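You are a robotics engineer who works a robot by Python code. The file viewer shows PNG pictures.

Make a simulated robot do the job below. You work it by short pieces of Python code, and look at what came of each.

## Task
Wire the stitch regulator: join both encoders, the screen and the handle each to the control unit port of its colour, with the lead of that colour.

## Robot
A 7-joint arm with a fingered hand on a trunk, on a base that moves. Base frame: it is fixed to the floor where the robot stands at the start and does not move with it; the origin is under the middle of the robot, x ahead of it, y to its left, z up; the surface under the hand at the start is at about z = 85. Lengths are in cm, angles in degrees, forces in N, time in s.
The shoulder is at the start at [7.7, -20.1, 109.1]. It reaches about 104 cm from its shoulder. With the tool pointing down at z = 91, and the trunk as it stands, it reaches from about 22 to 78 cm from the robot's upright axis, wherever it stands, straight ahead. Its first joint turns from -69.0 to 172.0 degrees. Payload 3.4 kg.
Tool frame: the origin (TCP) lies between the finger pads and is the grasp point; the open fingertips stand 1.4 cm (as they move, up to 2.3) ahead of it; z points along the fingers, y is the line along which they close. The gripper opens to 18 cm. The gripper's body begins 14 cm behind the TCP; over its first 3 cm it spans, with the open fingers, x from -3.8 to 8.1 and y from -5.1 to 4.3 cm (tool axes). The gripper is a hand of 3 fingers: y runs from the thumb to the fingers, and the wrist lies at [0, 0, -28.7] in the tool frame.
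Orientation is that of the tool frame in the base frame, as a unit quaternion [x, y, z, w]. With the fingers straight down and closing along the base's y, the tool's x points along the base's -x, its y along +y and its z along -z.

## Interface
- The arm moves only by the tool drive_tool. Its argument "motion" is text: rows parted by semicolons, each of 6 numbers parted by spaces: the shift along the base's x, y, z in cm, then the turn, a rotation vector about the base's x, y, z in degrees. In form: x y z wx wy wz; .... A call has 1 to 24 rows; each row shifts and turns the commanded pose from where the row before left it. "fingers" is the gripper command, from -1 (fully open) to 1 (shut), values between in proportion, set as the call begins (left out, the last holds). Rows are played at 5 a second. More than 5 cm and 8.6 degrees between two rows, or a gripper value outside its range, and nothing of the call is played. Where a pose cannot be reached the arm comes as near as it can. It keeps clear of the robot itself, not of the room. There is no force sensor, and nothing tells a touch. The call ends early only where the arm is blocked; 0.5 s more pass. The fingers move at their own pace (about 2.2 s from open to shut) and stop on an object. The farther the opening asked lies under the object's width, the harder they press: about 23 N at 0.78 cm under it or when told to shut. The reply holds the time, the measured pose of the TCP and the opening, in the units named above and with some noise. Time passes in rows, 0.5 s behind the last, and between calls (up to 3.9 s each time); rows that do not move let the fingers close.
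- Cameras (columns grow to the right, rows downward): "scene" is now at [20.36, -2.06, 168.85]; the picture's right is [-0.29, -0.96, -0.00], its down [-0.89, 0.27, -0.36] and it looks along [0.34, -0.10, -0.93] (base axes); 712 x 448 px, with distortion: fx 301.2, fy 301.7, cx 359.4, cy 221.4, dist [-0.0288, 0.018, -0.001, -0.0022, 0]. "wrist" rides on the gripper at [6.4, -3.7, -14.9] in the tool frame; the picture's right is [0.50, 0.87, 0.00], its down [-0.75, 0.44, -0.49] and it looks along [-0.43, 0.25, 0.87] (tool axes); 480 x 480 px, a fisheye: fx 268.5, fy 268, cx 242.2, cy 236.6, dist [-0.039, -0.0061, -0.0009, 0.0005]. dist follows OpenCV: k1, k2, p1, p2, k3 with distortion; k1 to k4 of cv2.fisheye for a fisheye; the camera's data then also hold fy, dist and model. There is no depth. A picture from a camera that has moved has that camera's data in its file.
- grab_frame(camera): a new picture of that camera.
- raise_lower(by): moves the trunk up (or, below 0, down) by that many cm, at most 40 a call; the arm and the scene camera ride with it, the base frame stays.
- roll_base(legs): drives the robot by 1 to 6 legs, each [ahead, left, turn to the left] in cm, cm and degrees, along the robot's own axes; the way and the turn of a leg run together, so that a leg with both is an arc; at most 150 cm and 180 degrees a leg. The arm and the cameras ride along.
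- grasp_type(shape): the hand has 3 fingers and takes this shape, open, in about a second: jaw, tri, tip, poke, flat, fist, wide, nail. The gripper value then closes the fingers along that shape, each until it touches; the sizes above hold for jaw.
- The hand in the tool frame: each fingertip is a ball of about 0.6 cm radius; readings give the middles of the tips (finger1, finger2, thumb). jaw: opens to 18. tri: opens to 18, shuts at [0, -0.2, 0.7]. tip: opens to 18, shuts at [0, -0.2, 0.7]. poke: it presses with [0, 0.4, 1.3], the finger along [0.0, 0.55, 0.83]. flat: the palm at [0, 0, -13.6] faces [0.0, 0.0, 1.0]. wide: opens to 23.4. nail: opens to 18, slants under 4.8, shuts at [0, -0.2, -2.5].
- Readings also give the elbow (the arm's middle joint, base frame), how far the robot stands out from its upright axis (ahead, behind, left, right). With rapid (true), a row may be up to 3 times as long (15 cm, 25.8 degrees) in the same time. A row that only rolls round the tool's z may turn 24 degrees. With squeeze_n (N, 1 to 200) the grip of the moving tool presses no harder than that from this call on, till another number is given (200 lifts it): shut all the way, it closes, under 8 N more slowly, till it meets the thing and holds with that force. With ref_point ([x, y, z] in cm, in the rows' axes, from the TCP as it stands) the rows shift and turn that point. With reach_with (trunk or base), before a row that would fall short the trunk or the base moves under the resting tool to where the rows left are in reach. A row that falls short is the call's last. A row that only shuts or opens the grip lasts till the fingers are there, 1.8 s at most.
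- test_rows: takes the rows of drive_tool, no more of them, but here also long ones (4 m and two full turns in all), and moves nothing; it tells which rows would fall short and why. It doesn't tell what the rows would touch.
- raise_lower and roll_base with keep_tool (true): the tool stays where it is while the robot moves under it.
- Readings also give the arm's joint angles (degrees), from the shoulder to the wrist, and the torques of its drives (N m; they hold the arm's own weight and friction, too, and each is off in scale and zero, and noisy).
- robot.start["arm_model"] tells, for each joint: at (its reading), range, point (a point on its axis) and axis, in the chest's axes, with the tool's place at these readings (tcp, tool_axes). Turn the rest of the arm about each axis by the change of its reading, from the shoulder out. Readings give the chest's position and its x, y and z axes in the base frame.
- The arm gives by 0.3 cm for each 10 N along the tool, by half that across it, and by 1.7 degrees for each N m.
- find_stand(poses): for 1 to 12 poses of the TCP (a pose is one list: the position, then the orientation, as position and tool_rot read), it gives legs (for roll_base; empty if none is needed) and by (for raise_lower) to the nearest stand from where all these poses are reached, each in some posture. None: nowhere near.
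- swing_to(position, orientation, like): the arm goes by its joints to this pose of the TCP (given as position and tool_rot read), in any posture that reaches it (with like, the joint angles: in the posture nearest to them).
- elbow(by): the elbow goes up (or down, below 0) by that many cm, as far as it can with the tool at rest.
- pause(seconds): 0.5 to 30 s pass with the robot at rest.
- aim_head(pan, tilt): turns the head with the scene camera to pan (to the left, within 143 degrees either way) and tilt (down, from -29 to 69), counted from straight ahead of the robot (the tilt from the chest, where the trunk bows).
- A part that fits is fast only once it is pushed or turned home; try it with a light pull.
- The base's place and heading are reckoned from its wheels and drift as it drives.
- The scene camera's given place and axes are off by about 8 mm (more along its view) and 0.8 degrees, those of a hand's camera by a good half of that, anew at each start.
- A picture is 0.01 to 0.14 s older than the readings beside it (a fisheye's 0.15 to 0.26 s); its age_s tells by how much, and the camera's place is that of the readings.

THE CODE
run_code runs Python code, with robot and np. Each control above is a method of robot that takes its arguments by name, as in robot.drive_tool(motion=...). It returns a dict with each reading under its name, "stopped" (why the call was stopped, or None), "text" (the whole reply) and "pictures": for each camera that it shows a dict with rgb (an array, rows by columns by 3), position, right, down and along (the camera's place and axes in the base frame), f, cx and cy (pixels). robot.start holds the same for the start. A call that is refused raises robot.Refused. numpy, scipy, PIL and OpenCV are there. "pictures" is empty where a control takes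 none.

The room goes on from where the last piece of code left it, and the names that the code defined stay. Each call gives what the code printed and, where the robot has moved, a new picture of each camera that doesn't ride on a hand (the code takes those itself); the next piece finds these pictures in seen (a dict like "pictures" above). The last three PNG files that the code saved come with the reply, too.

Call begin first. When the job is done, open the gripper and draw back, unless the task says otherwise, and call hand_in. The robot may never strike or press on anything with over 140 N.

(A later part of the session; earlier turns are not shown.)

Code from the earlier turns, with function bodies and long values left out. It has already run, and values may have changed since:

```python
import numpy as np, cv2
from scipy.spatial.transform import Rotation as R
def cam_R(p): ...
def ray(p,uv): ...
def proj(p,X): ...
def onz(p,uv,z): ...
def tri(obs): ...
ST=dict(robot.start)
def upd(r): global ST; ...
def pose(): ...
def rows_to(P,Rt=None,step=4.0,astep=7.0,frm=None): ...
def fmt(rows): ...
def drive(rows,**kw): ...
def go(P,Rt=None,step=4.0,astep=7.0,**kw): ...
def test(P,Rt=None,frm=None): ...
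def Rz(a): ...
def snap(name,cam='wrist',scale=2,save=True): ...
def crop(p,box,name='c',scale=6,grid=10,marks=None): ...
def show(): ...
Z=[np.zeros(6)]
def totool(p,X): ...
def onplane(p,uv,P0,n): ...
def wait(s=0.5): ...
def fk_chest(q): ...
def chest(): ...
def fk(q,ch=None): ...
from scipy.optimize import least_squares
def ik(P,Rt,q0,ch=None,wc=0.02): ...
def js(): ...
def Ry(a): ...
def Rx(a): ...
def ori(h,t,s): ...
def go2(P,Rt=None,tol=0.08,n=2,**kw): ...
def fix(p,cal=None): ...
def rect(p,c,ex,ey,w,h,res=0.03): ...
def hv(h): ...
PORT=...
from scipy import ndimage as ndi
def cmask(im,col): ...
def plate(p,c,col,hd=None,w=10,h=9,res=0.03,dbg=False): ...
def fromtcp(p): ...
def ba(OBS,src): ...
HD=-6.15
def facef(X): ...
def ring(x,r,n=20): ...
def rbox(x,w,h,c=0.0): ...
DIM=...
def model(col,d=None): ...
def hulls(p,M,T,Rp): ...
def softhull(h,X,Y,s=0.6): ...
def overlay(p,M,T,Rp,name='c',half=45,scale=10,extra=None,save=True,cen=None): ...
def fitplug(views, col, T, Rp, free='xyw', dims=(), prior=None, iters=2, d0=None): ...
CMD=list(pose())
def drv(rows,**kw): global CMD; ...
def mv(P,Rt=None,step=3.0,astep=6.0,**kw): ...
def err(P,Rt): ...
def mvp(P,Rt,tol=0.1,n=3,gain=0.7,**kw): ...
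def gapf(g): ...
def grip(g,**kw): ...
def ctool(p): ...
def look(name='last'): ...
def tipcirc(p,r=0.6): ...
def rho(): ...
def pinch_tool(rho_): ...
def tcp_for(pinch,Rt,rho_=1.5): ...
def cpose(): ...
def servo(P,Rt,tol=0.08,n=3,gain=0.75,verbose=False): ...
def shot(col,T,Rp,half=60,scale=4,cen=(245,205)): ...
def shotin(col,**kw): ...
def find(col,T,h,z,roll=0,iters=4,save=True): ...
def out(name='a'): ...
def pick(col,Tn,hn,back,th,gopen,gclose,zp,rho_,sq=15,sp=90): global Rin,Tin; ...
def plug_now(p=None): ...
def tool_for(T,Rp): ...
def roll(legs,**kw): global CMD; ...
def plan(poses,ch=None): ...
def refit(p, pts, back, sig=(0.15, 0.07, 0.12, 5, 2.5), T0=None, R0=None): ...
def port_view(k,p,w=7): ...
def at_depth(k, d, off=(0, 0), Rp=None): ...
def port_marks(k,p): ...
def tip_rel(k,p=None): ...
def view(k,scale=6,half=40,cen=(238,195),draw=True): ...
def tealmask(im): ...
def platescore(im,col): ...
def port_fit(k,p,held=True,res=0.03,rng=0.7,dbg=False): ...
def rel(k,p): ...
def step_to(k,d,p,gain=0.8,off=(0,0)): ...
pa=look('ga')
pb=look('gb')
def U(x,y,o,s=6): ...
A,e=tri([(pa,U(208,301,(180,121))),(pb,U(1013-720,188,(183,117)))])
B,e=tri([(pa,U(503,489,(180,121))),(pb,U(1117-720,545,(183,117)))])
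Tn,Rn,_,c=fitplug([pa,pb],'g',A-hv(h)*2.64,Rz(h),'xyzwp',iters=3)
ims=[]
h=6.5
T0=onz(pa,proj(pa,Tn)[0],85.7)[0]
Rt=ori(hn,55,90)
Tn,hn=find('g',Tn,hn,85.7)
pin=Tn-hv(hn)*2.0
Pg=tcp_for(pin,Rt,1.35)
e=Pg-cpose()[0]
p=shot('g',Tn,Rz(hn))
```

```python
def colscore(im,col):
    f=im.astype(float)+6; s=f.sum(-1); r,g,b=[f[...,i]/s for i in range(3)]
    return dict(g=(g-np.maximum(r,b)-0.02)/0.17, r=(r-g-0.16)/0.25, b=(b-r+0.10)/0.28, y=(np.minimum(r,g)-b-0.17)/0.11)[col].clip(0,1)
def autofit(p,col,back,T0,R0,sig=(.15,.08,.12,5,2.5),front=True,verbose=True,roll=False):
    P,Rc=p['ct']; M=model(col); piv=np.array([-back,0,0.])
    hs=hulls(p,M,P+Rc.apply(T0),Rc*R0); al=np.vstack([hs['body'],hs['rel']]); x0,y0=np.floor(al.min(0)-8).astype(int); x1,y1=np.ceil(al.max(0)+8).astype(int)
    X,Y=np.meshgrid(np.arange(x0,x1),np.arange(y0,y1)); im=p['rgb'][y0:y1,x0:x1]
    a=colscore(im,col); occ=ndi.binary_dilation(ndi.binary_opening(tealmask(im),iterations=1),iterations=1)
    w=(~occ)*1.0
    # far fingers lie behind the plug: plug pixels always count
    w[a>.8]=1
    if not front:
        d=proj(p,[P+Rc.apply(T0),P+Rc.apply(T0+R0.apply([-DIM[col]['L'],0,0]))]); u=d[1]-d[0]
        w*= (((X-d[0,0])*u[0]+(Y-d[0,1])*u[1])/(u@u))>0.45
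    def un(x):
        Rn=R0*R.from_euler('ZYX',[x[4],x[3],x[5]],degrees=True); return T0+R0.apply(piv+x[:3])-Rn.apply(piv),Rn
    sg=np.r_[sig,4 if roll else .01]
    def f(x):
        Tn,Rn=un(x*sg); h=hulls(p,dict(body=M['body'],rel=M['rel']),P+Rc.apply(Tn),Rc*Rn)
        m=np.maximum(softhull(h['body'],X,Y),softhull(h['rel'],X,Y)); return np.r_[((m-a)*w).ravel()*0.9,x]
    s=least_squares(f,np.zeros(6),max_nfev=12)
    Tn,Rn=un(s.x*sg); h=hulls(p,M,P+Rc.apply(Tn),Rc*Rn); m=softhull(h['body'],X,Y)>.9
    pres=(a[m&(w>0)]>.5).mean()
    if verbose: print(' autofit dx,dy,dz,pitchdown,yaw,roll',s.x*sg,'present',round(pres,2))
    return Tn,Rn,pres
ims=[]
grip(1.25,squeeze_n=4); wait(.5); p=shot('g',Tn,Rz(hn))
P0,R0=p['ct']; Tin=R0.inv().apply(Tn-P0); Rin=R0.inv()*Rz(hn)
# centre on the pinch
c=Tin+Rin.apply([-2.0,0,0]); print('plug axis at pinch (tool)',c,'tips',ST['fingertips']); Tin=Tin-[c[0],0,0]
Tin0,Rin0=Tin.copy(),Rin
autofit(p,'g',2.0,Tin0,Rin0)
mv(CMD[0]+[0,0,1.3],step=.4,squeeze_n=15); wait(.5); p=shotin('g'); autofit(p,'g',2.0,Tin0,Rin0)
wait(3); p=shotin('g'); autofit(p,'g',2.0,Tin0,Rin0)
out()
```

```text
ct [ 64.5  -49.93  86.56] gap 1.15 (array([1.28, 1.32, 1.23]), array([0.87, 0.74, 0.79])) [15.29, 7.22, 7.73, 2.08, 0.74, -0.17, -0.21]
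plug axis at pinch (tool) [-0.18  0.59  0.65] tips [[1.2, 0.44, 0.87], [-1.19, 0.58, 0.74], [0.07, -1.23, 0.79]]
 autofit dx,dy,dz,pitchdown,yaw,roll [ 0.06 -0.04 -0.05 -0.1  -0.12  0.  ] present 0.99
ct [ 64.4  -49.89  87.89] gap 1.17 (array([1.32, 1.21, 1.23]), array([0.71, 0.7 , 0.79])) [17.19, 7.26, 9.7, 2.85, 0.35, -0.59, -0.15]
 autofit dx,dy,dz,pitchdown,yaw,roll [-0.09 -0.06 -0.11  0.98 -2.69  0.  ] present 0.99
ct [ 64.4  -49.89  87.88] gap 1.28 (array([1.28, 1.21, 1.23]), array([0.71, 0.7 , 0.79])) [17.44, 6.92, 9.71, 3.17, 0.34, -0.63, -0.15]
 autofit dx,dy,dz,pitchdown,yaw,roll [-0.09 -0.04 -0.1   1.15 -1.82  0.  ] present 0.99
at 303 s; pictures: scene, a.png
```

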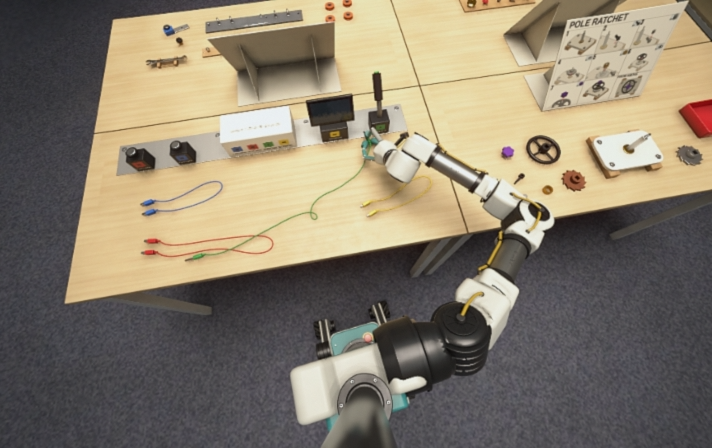

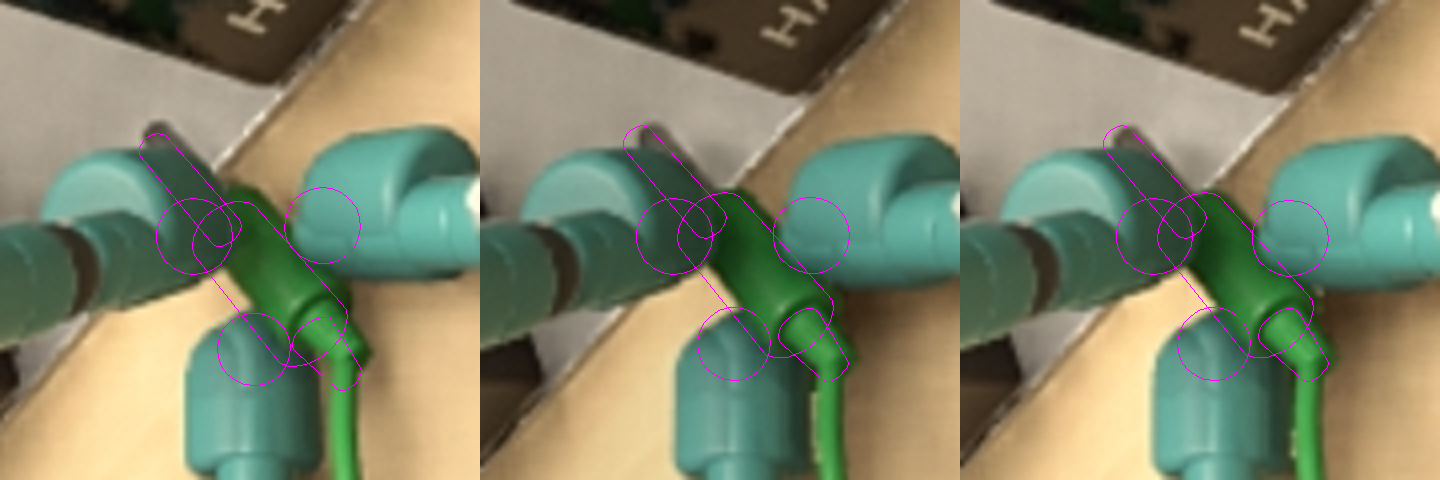

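```python
Tin,Rin=refit(p,[([2.64,0,0],(227,180)),([-3.8,0,0],(274.8,234.5))],2.0,T0=Tin0,R0=Rin0,sig=(.12,.07,.12,4,2.5))
def shift_px(pa,pb,col):
    # motion of the plug's rear in the picture, by matching its colour mask
    T,Rp=plug_now(pa); c=np.round(proj(pa,T+Rp.apply([-DIM[col]['L']-.2,0,0]))[0]).astype(int)
    A=colscore(pa['rgb'],col).astype(np.float32); B=colscore(pb['rgb'],col).astype(np.float32); s=4
    t=cv2.resize(A[c[1]-11:c[1]+11,c[0]-12:c[0]+12],None,fx=s,fy=s); b=cv2.resize(B[c[1]-23:c[1]+23,c[0]-24:c[0]+24],None,fx=s,fy=s)
    m=cv2.matchTemplate(b,t,cv2.TM_CCOEFF_NORMED); _,v,_,l=cv2.minMaxLoc(m); return np.array(l)/s-12,v
def approach(k,depths,gain=0.65,lim=2.2,off=(0,0),cen=(240,195)):
    global pref
    p=view(k,cen=cen,half=48,scale=5); e=rel(k,p); print('  rel',e); pref=p
    for d in depths:
        step_to(k,d,p,gain=gain if d<0.5 else 0.3,off=off); p=view(k,cen=cen,half=48,scale=5); sp,v=shift_px(pref,p,k[0]); print('  rel',rel(k,p),'shift',sp,round(v,2))
        if np.linalg.norm(sp)>lim or v<0.6: print('plug shifted; stop'); break
    return p
T,Rp=plug_now(); ims=[]
mv(*tool_for(T+[-4.5,0,2],Rp),step=1.5)
mv(*at_depth('gH',-3.5),step=1.5)
servo(*at_depth('gH',-2.8),n=1)
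p=approach('gH',[-1.9,-1.2,-.5,.3,.9]); out()
```

```text
refit dx,dy,dz,pitchdown,yaw [ 0.05 -0.11 -0.12  1.26  0.79] res [-0.06  0.04 -0.1   0.15]
tip depth,left,up [-2.87  0.11 -0.04] cmd-meas [-0.11 -0.31 -0.07] gap 1.24 tq [15.11, 7.93, 9.11, 2.41, 0.05, -0.42, -0.24]
  rel [-2.87  0.02 -0.09]
tip depth,left,up [-1.91 -0.07 -0.06] cmd-meas [-0.09 -0.14 -0.  ] gap 1.19 tq [15.54, 7.14, 9.12, 2.18, -0.08, -0.48, -0.16]
  rel [-1.91 -0.07 -0.06] shift [ 0.  -0.5] 1.0
tip depth,left,up [-1.09  0.04  0.05] cmd-meas [-0.2  -0.19 -0.07] gap 1.26 tq [16.02, 7.72, 9.59, 2.55, 0.03, -0.4, -0.16]
  rel [-1.09  0.04  0.05] shift [ 0.5  -0.25] 0.99
tip depth,left,up [-0.67 -0.04 -0.09] cmd-meas [-0.03 -0.15  0.04] gap 1.17 tq [16.66, 7.78, 9.54, 2.38, 0.03, -0.4, -0.14]
  rel [-0.67 -0.04 -0.09] shift [ 0.   -0.25] 1.0
tip depth,left,up [ 0.44 -0.   -0.06] cmd-meas [-0.17 -0.15  0.06] gap 1.23 tq [16.71, 7.09, 9.83, 2.39, 0.03, -0.43, -0.17]
  rel [ 0.44  0.04 -0.27] shift [0.25 0.  ] 1.0
tip depth,left,up [ 0.78  0.15 -0.  ] cmd-meas [-0.07 -0.33  0.09] gap 1.21 tq [16.66, 7.46, 9.86, 2.37, 0.06, -0.44, -0.16]
  rel [ 0.78  0.01 -0.08] shift [ 0.25 -0.25] 1.0
at 314 s; pictures: scene, a.png
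```

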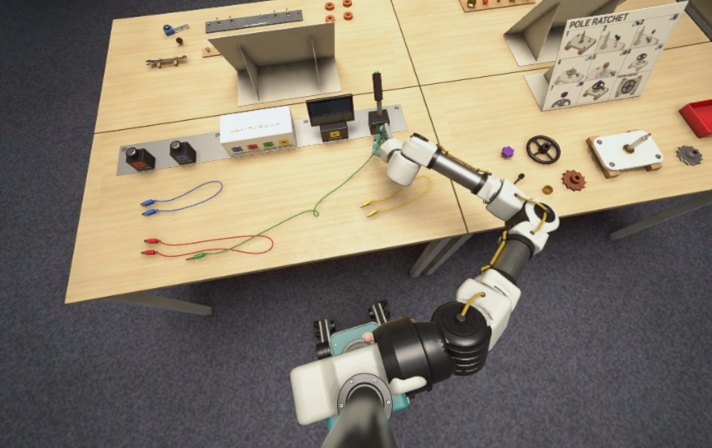

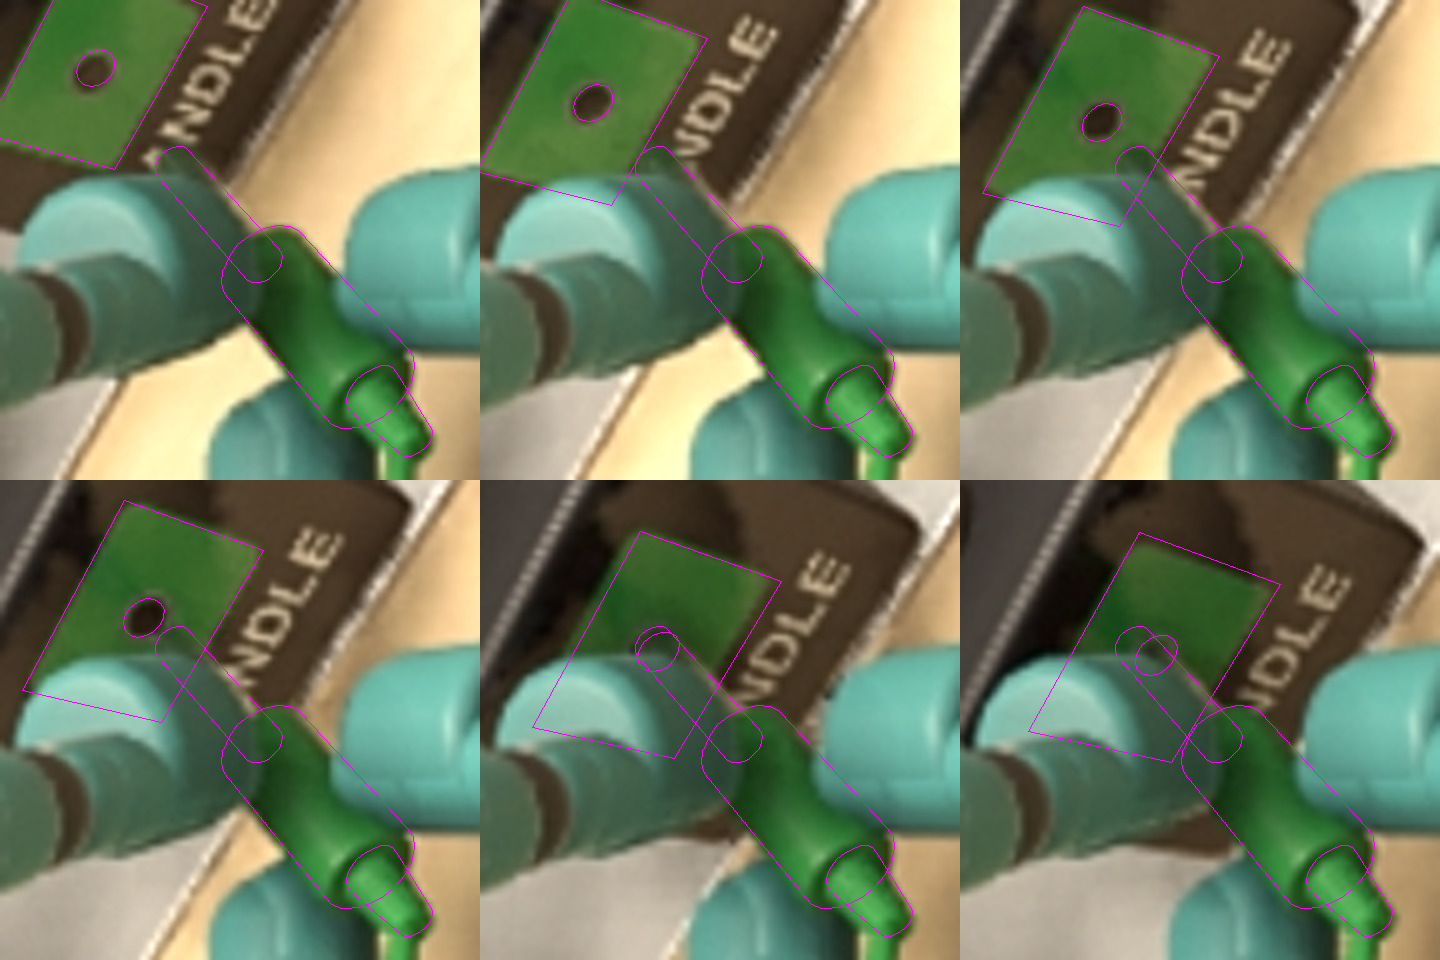

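```python
ims=[]
def push(k,dist,n=2,lat=0.3,cen=(240,195)):
    e=tip_rel(k); dv=hv(HD)*dist-hv(HD+90)*e[1]*lat-np.array([0,0,e[2]*lat])
    drv([np.r_[dv/n,0,0,0]]*n); p=view(k,cen=cen,half=48,scale=5); sp,v=shift_px(pref,p,k[0]); print('   shift',sp,round(v,2)); return p,sp,v
for d in [.6,.6,.5,.35,.3]:
    p,sp,v=push('gH',d)
    if np.linalg.norm(sp)>3: break
out()
```

```text
tip depth,left,up [1.32 0.04 0.08] cmd-meas [-0.   -0.26  0.01] gap 1.24 tq [18.13, 7.39, 10.31, 1.46, -0.49, -0.66, -0.15]
   shift [1.75 0.5 ] 0.99
tip depth,left,up [1.82 0.13 0.01] cmd-meas [ 0.08 -0.36  0.05] gap 1.23 tq [18.59, 7.62, 10.65, 1.99, -0.61, -0.83, -0.12]
   shift [1.5  0.75] 0.99
tip depth,left,up [2.12 0.01 0.11] cmd-meas [ 0.29 -0.32 -0.06] gap 1.19 tq [19.15, 6.58, 11.01, 0.61, -1.11, -1.09, -0.15]
   shift [2.25 2.25] 0.99
at 318 s; pictures: scene, a.png
```

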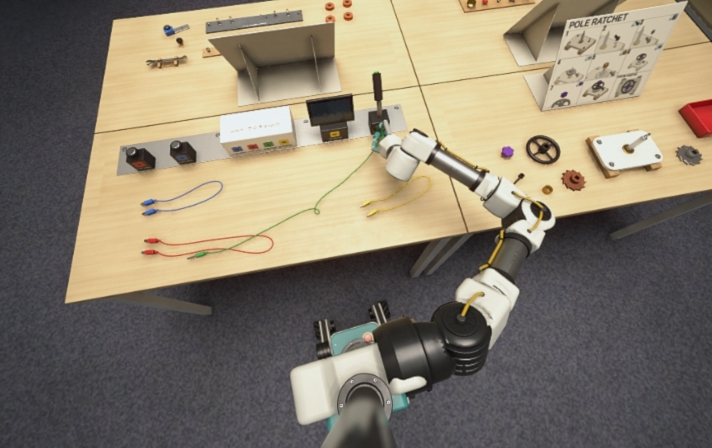

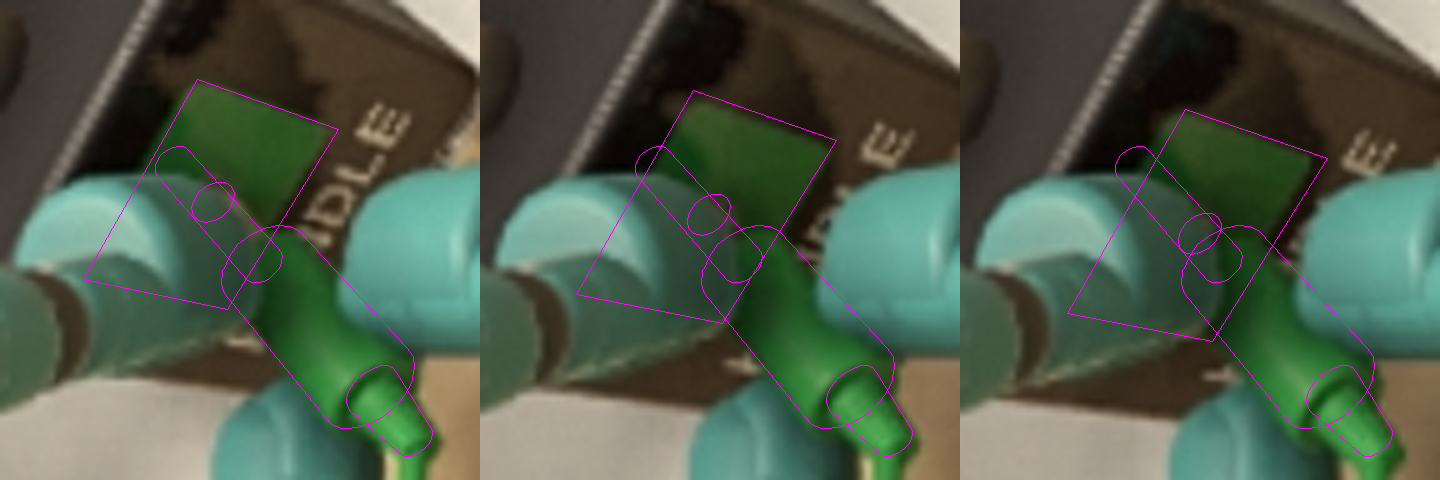

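```python
def force(tq0):
    p,Rr,pts,axs=fk(ST['joint angles']); J=np.array([np.cross(a,(p-c)/100) for a,c in zip(axs,pts)])
    w=1/np.array([1,1,.7,.7,.3,.4,.3]); F=np.linalg.lstsq(J*w[:,None],(np.array(ST['joint torques'])-tq0)*w,rcond=None)[0]
    return np.array([F@hv(HD),F@hv(HD+90),F[2]])
tq0=np.array([16.8,7.46,9.86,2.37,0.05,-0.43,-0.16]); print(force(tq0))
ims=[]
grip(0.7,squeeze_n=25); p=view('gH',cen=(240,195),half=48,scale=5); print(shift_px(pref,p,'g'),force(tq0),rho())
for d in [.4,.4,.3]:
    p,sp,v=push('gH',d); print('   F',force(tq0))
    if np.linalg.norm(sp)>6: break
out()
```

```text
[ 8.91  0.7  -1.  ]
tip depth,left,up [ 2.67 -0.01  0.35] cmd-meas [-0.25 -0.25 -0.26] gap 0.86 tq [13.98, 6.67, 7.01, 1.63, 0.88, 0.38, -0.23]
(array([8.75, 5.5 ]), 0.9426131248474121) [-0.65  0.18 -4.72] (array([1.  , 1.06, 0.96]), array([0.68, 0.7 , 0.73]))
tip depth,left,up [ 2.83 -0.08  0.49] cmd-meas [ 0.   -0.19 -0.51] gap 0.92 tq [12.77, 7.36, 6.54, 0.49, 0.61, 0.35, -0.17]
   shift [12.  6.] 0.9
   F [ 2.35 -0.3  -6.94]
at 322 s; pictures: scene, a.png
```

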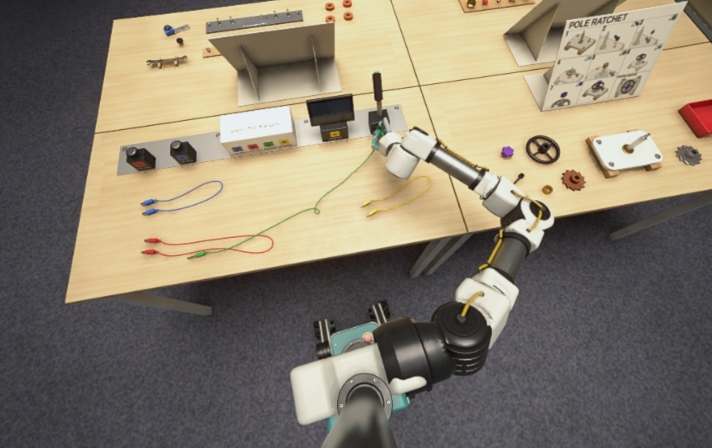

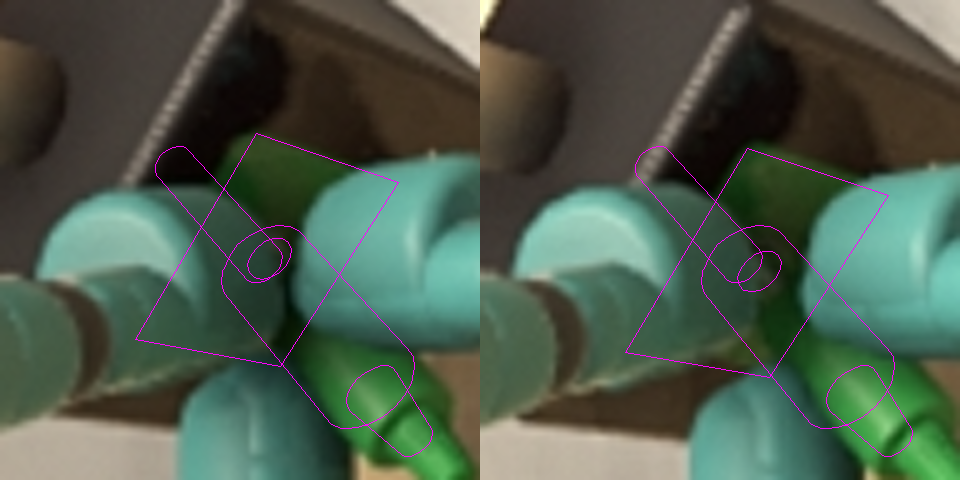

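```python
ims=[]
grip(3.4,squeeze_n=200)
mv(CMD[0]-hv(HD)*2.0+[0,0,2.0],step=1)
def seated(k,p,d0=1.8,draw=True,scale=6):
    # fit depth (and small pitch/yaw) of a plug that sits in port k; the plate gives the reference
    col=k[0]; Rp=Rz(HD); M=model(col)
    T0=PORT[k]+hv(HD)*(d0-DIM[col]['tl'])
    if draw: ims.append(overlay(p,M,T0,Rp,half=48,scale=scale,extra=port_marks(k,p),save=False,cen=proj(p,T0-hv(HD)*1.2)[0]))
wait(.5); p=look('s1'); seated('gH',p,1.8,scale=7)
mv(CMD[0]+[0,1.5,2],ori(HD,25,90)); wait(.5); p=look('s2'); seated('gH',p,1.8,scale=7); out()
```

```text
at 327 s; pictures: scene, a.png
```

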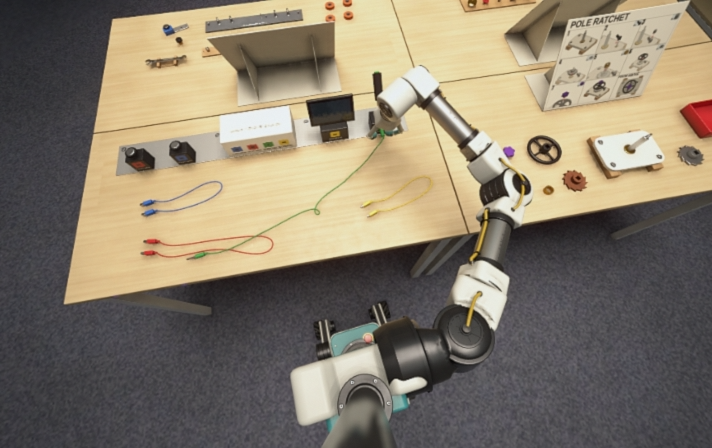

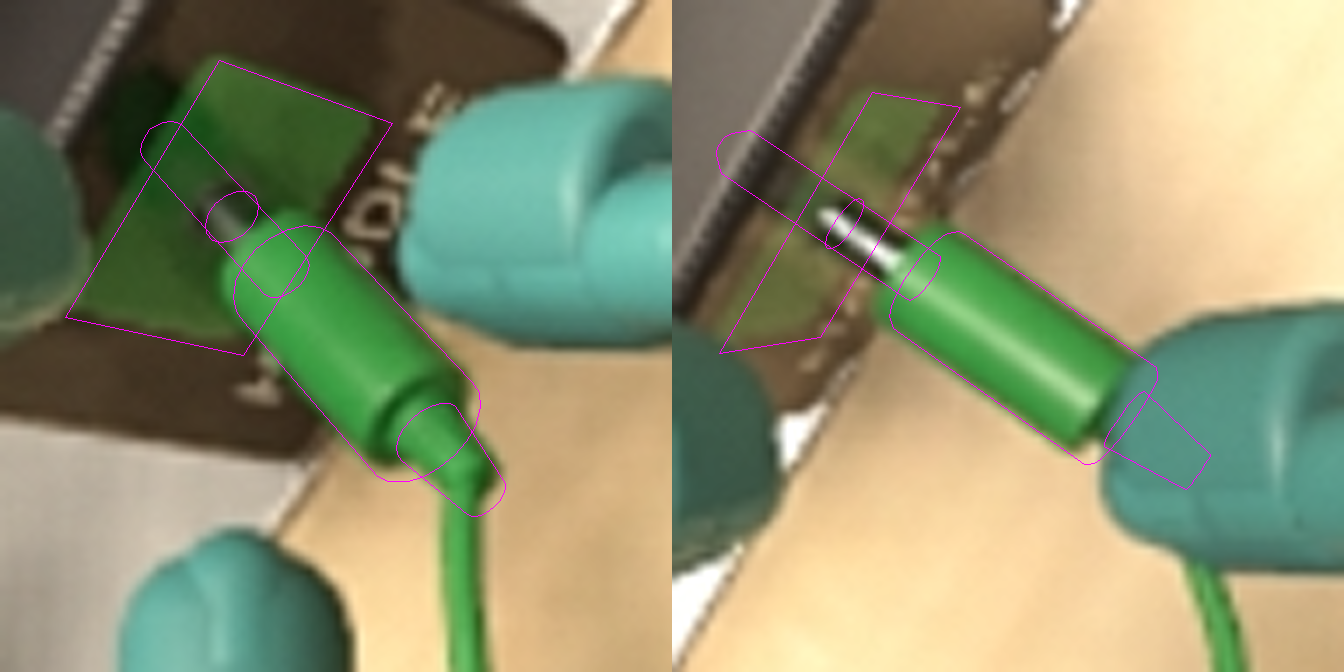

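```python
def find_seated(k,T,z=None):
    wait(.5); p=look(); col=k[0]; T=np.array(T,float); T[2]=PORT[k][2] if z is None else z
    P,Rc=p['ct']; T0=Rc.inv().apply(T-P); R0=Rc.inv()*Rz(HD)
    for i in range(2): T0,R0,pres=autofit(p,col,0,T0,R0,sig=(.5,.4,.03,1,1),front=False,verbose=False)
    Tw=P+Rc.apply(T0); Rw=Rc*R0
    ims.append(overlay(p,model(col),Tw,Rw,half=48,scale=5,extra=port_marks(k,p)+tipcirc(p),save=False,cen=proj(p,Tw-hv(HD)*1.2)[0]))
    d=Tw-PORT[k]; print('seated: gap to plate %.2f left %.2f up %.2f'%(-d@hv(HD),d@hv(HD+90),d[2]),'present',round(pres,2))
    return Tw,p
ims=[]
Ts=PORT['gH']-hv(HD)*1.0
Rt=ori(HD,63,90); L=DIM['g']['L']
Pf=tcp_for(Ts-hv(HD)*(L+.8),Rt,1.0); plan([(Pf,Rt),(Pf+hv(HD)*1.5,Rt)])
mv(Pf+[0,0,3]-hv(HD)*.5,Rt,fingers=gapf(2.6)); servo(Pf+[0,0,1.5],Rt,n=2)
Ts,p=find_seated('gH',Ts)
Pf=tcp_for(Ts-hv(HD)*(L+.8),Rt,1.0); print(servo(Pf,Rt,n=3))
Ts,p=find_seated('gH',Ts)
js(); out()
```

```text
[ 62.4 -54.6  90.2] [  56.   60.  -58.  112. -162.   59.   65.] 0.0 0.0 [ 12.09 -77.74 106.7 ]
[ 63.9 -54.7  90.2] [  59.   59.  -61.  109. -161.   57.   65.] 0.0 0.0 [ 13.12 -77.35 107.23]
seated: gap to plate 0.97 left 0.15 up 0.00 present 1.0
(array([0.08, 0.07, 0.18]), array([ 0.14, -0.2 ,  0.12]))
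seated: gap to plate 1.08 left -0.08 up -0.01 present 0.99
[62.15, -54.41, 90.14] [59.1, 60.9, -61.5, 112.6, -162.0, 59.6, 67.4] [12.21, -77.3, 107.81] [-7.24, -25.74, 118.76]
at 333 s; pictures: scene, a.png
```

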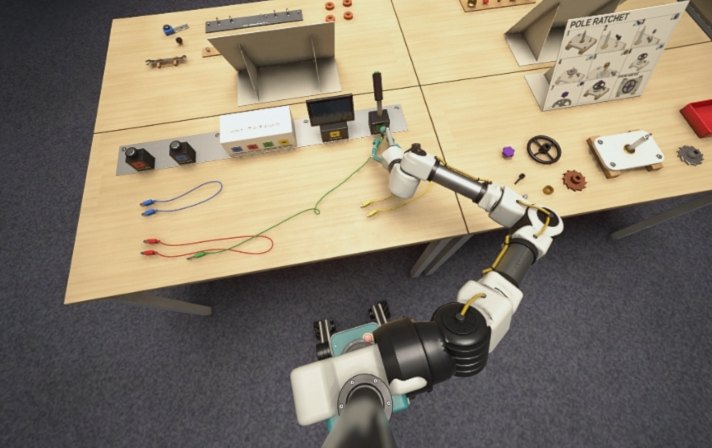

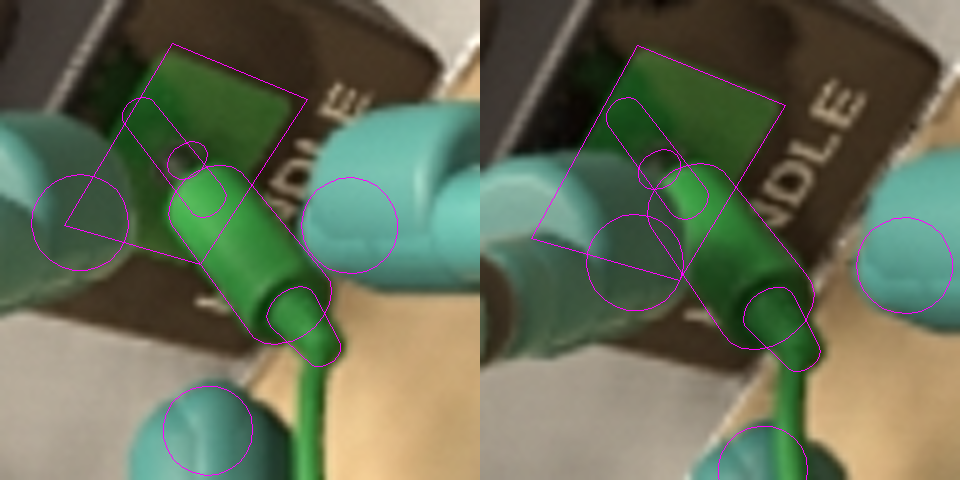

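```python
ims=[]
Pf=tcp_for(Ts-hv(HD)*(L+.8),Rt,1.0); e=Pf-cpose()[0]; drv([np.r_[e*.8,0,0,0]])
grip(0.85,squeeze_n=5); wait(.5); drv(Z,squeeze_n=20); tq0=np.array(ST['joint torques']); print(rho(),ST['finger_gap'])
Ts,p=find_seated('gH',Ts)
def shove(k,Ts,steps,fmax=22):
    for d in steps:
        P1=cpose()[0]; drv([np.r_[hv(HD)*d,0,0,0]]); F=force(tq0); P2=cpose()[0]
        Ts,p=find_seated(k,Ts+hv(HD)*max(0,(P2-P1)@hv(HD))*.6); F=force(tq0); print('   moved %.2f'%((P2-P1)@hv(HD)),'F',F,'gap',ST['finger_gap'],rho()[0])
        if F[0]>fmax or abs(F[2])>15: break
    return Ts,p
Ts,p=shove('gH',Ts,[.4,.3,.3,.3,.3]); out()
```

```text
(array([1.2 , 1.11, 1.13]), array([0.77, 0.81, 0.74])) 0.95
seated: gap to plate 0.99 left 0.04 up -0.00 present 0.92
seated: gap to plate 1.02 left 0.07 up -0.00 present 0.97
   moved 0.53 F [-0.24 -0.11  0.95] gap 1.09 [1.12 1.15 1.13]
seated: gap to plate 1.40 left 0.07 up -0.00 present 0.95
   moved -0.03 F [ 3.39 -0.03  0.79] gap 1.03 [1.17 1.14 1.13]
seated: gap to plate 1.39 left -0.10 up -0.00 present 0.95
   moved 0.09 F [9.88 1.3  0.19] gap 1.06 [1.14 1.08 1.13]
seated: gap to plate 1.19 left 0.13 up 0.00 present 0.89
   moved 0.28 F [ 2.75 -0.02  0.7 ] gap 0.95 [1.27 1.33 1.13]
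seated: gap to plate 0.94 left 0.07 up 0.00 present 0.99
   moved 0.22 F [3.18 0.36 0.87] gap 1.04 [1.16 1.24 1.13]
at 342 s; pictures: scene, a.png
```

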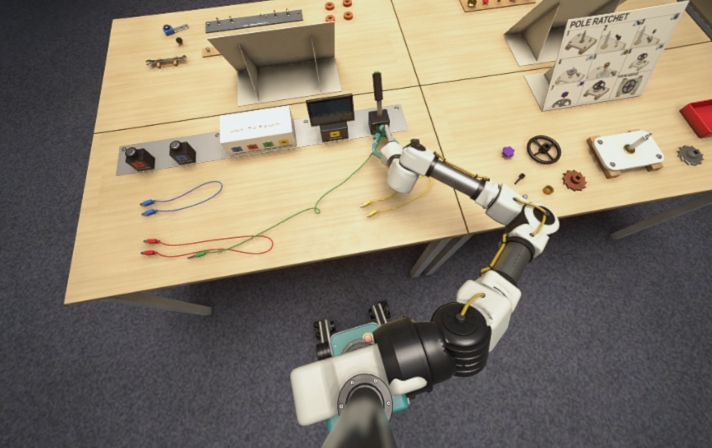

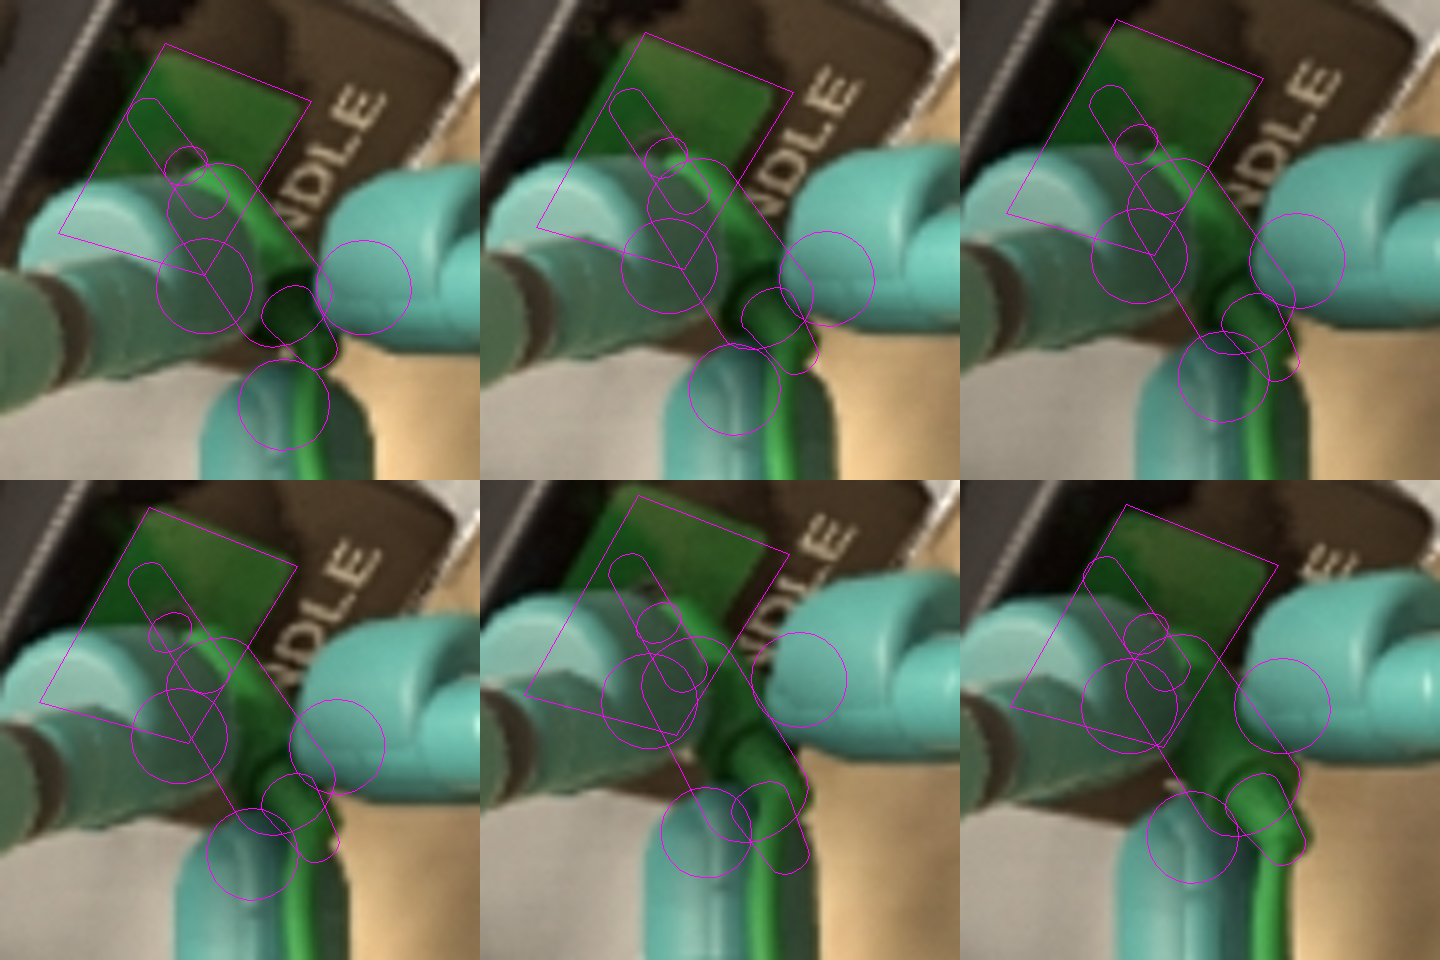

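```python
ims=[]
grip(3.0,squeeze_n=200); mv(CMD[0]-hv(HD)*.6)
Ts,p=find_seated('gH',PORT['gH']-hv(HD)*1.0)
Pf=tcp_for(Ts-hv(HD)*(L-.6)-[0,0,.49],Rt,1.26); print(servo(Pf,Rt,n=3))
Ts,p=find_seated('gH',Ts); tq0=np.array(ST['joint torques'])
grip(0,squeeze_n=5); wait(.5); print(rho(),ST['finger_gap'],force(tq0))
drv(Z,squeeze_n=30); wait(.5); Ts,p=find_seated('gH',Ts); print(rho(),ST['finger_gap'],force(tq0),CMD[0]-p['ct'][0])
out()
```

```text
seated: gap to plate 0.85 left 0.03 up 0.00 present 1.0
(array([-0.  ,  0.06,  0.02]), array([ 0.12, -0.1 ,  0.12]))
seated: gap to plate 0.88 left 0.04 up 0.00 present 1.0
(array([1.1 , 1.34, 1.19]), array([0.77, 0.6 , 0.66])) 1.15 [-0.38  0.4  -1.15]
seated: gap to plate 1.24 left 0.09 up -0.00 present 0.98
(array([0.91, 1.26, 0.86]), array([0.75, 0.67, 0.54])) 1.15 [-3.11  0.91 -1.76] [-0.09 -0.23  0.  ]
at 350 s; pictures: scene, a.png
```

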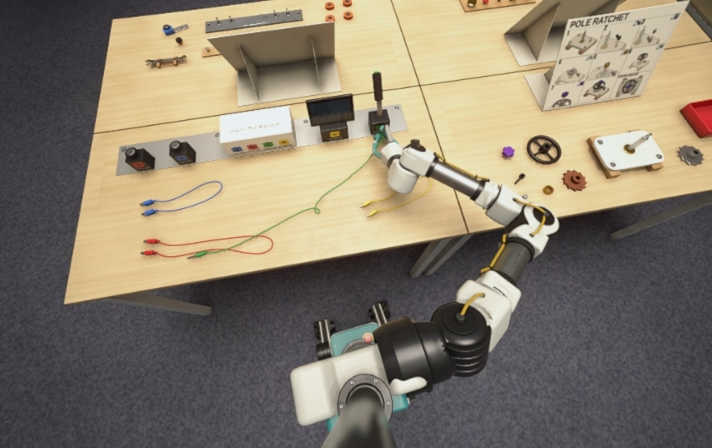

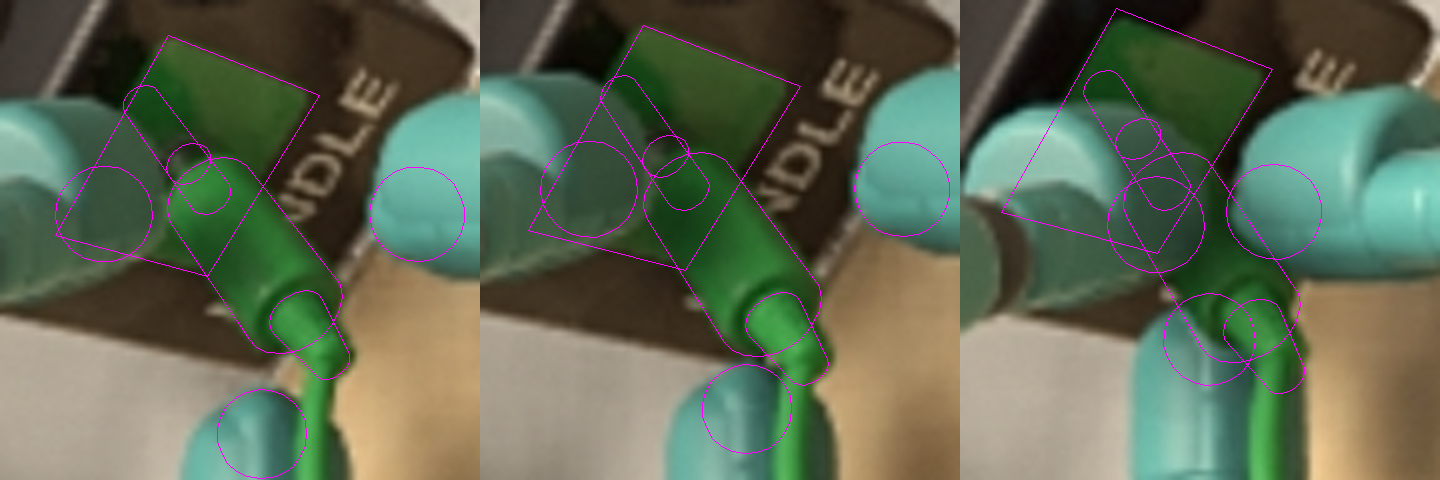

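```python
def raw(p,cen=(245,200),half=48,scale=5):
    ims.append(cv2.resize(p['rgb'][cen[1]-half:cen[1]+half,cen[0]-half:cen[0]+half],None,fx=scale,fy=scale,interpolation=cv2.INTER_CUBIC))
def hold_push(k,Tw,steps,fmax=30):
    global Tin,Rin,pref
    p=look(); P0,Rc=p['ct']; Tin=Rc.inv().apply(Tw-P0); Rin=Rc.inv()*Rz(HD); pref=p; raw(p)
    for d in steps:
        drv([np.r_[hv(HD)*d/2,0,0,0]]*2); wait(.5); p=look(); raw(p); F=force(tq0); D=p['ct'][0]-P0
        sp,v=shift_px(pref,p,k[0])
        print('hand fwd %.2f left %.2f up %.2f'%(D@hv(HD),D@hv(HD+90),D[2]),'F',F,'slip px',sp,'gap',ST['finger_gap'])
        if F[0]>fmax or abs(F[2])>15 or np.linalg.norm(sp)>6: break
ims=[]
hold_push('gH',PORT['gH']-hv(HD)*.9,[.4,.3,.3,.3,.3]); out()
```

```text
hand fwd 0.14 left -0.05 up -0.01 F [ 5.38  1.03 -4.24] slip px [1.   0.75] gap 1.18
hand fwd 0.25 left -0.17 up 0.09 F [ 8.66  2.41 -2.83] slip px [2.   1.25] gap 1.19
hand fwd 0.30 left -0.04 up 0.12 F [15.26  3.65 -5.  ] slip px [3.   1.75] gap 1.19
hand fwd 0.79 left -0.12 up 0.05 F [15.76  3.5  -4.89] slip px [3.25 1.75] gap 1.19
hand fwd 1.15 left -0.03 up 0.08 F [15.01  2.67 -5.4 ] slip px [3.5 2. ] gap 1.19
at 357 s; pictures: scene, a.png
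```

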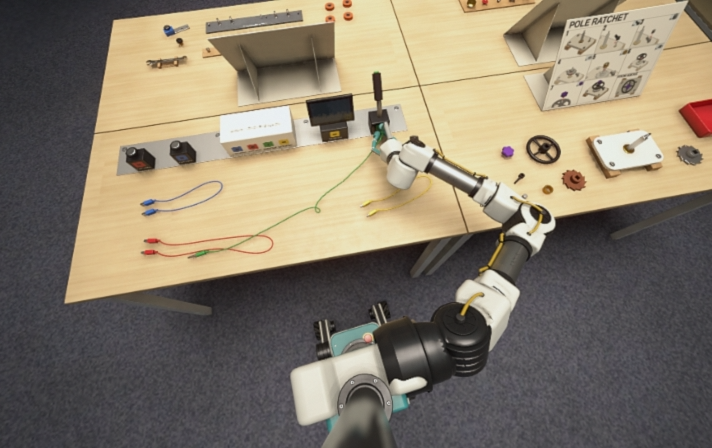

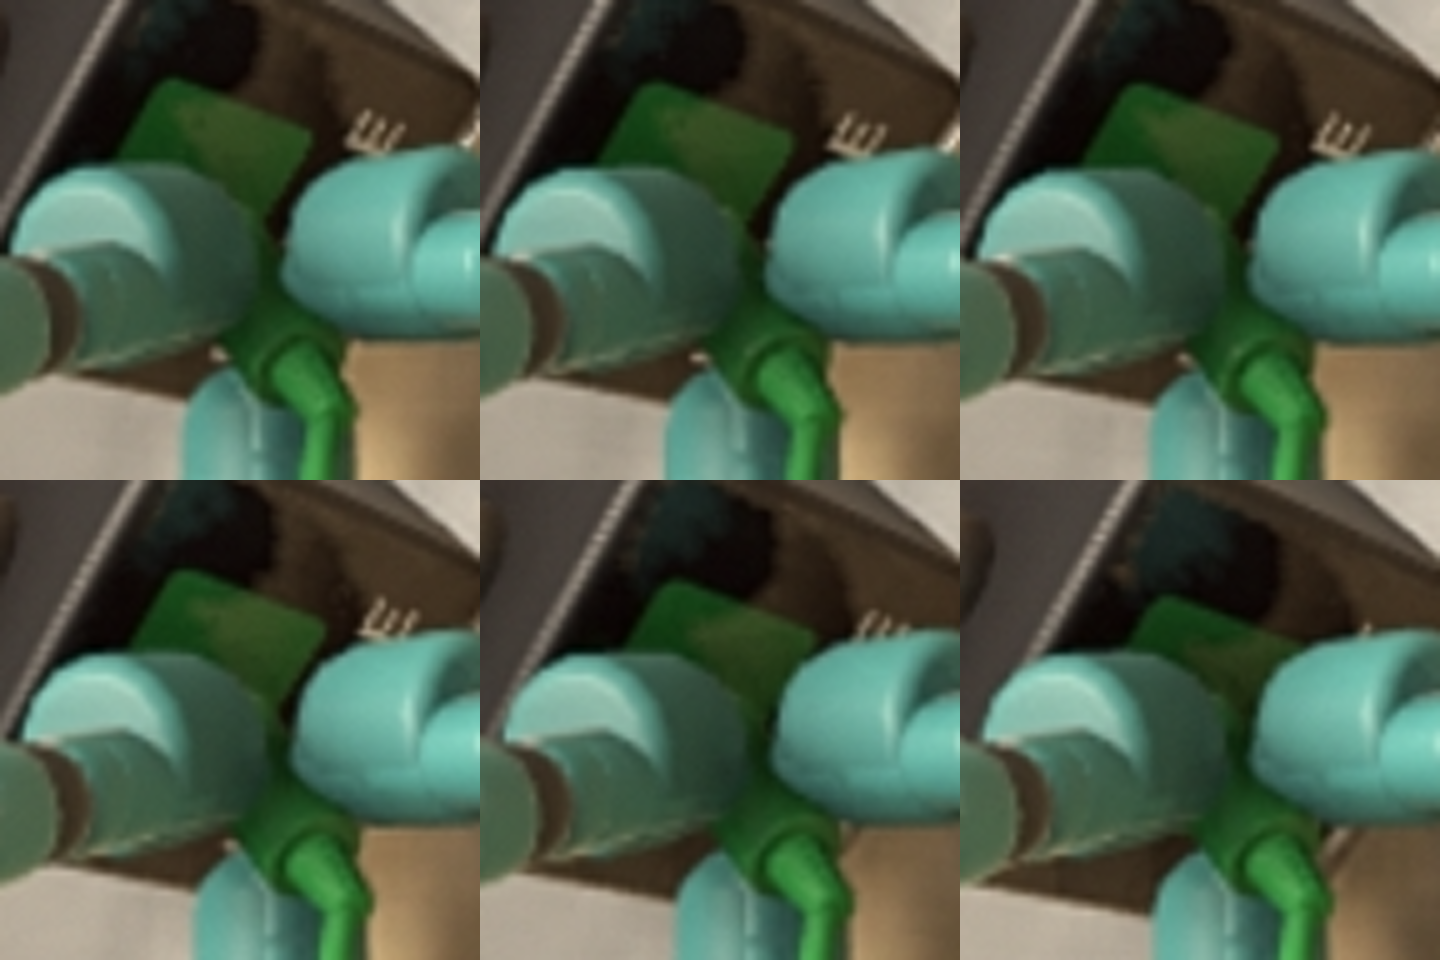

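```python
ims=[]
hold_push('gH',PORT['gH']-hv(HD)*.1,[.25,.25,.25,.2,.2],fmax=23); out()
```

```text
hand fwd 0.03 left 0.02 up 0.04 F [11.52  2.35 -2.74] slip px [0.25 0.  ] gap 1.19
hand fwd 0.07 left 0.02 up 0.05 F [18.62  2.72 -5.39] slip px [0.75 0.75] gap 1.2
hand fwd 0.18 left -0.10 up 0.13 F [21.59  2.12 -5.45] slip px [1.75 1.25] gap 1.21
hand fwd 0.33 left 0.07 up 0.25 F [25.58  2.62 -8.08] slip px [2.75 2.25] gap 1.26
at 361 s; pictures: scene, a.png
```

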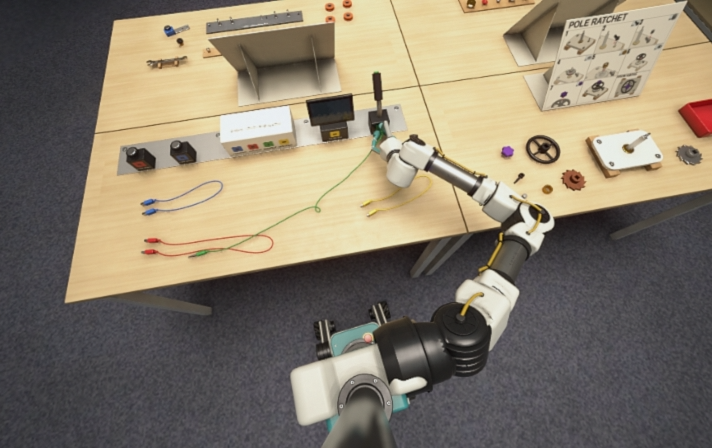

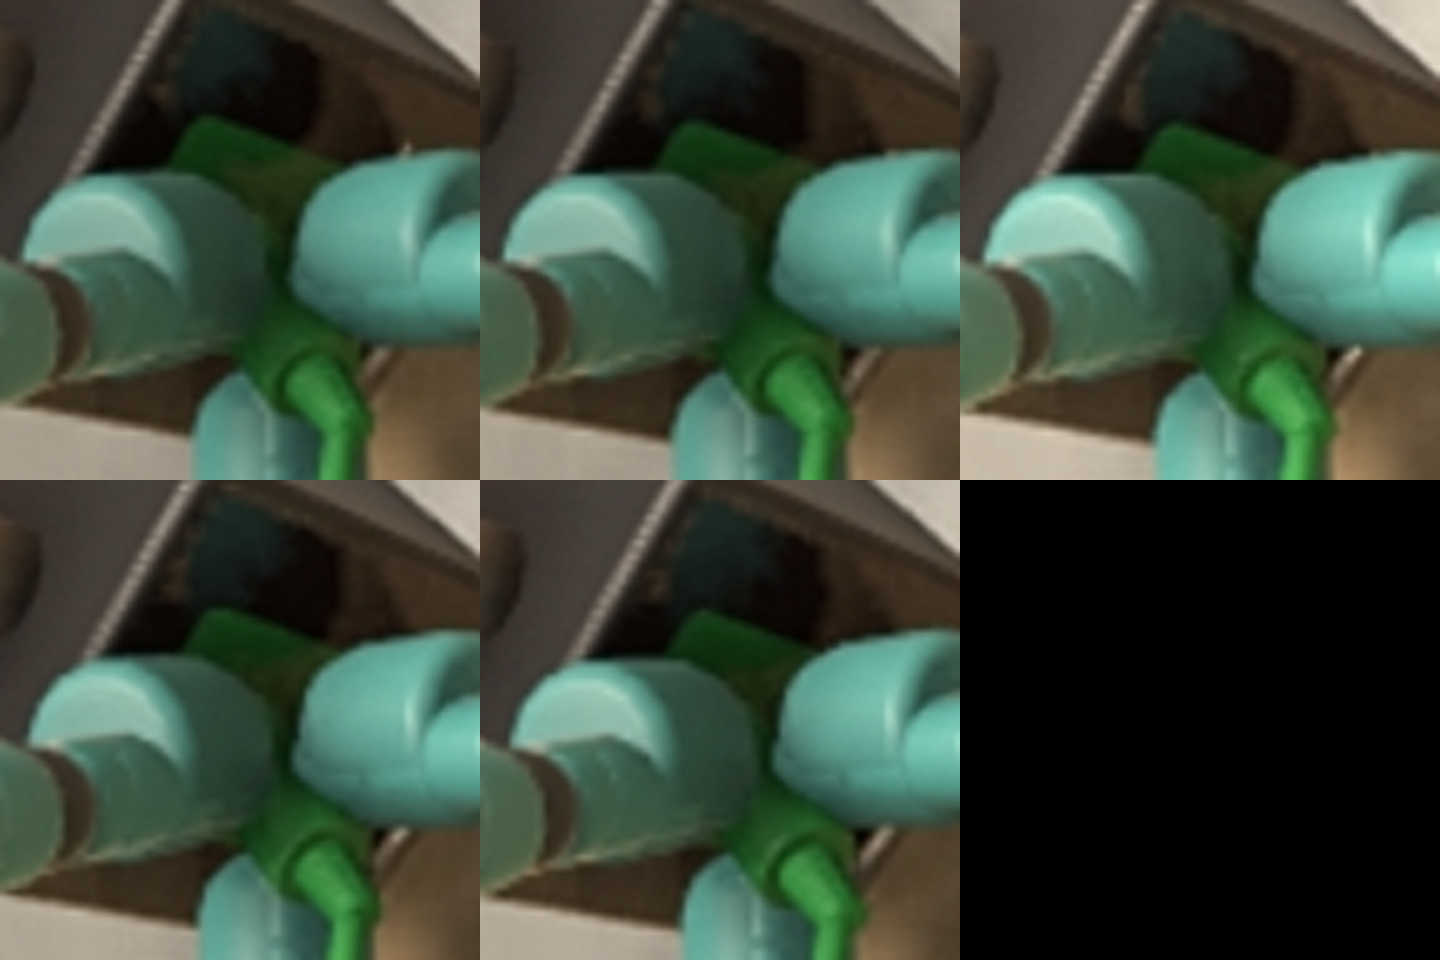

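```python
def unload(fmin=2):
    for i in range(8):
        F=force(tq0); print(' F',F)
        if F[0]<fmin+1.5: break
        d=min(0.5,(F[0]-fmin)/25); drv([np.r_[-hv(HD)*d,0,0,0]]); wait(.5)
ims=[]
unload()
grip(3.4,squeeze_n=200); mv(CMD[0]-hv(HD)*1.5+[0,0,2.0],step=1)
mv(PORT['gH']-hv(HD)*4.5+[0,0,4],ori(HD,15,90),fingers=gapf(6)); wait(.5); p=look('s2'); seated('gH',p,2.95,scale=7); seated('gH',p,2.95,draw=False); raw(p,np.round(proj(p,PORT['gH']-hv(HD)*1.2)[0]).astype(int),48,7); out()
```

```text
F [25.58  2.62 -8.08]
 F [15.01  3.04 -5.63]
 F [ 5.06  1.96 -3.66]
 F [ 1.44  0.21 -2.95]
at 369 s; pictures: scene, a.png
```

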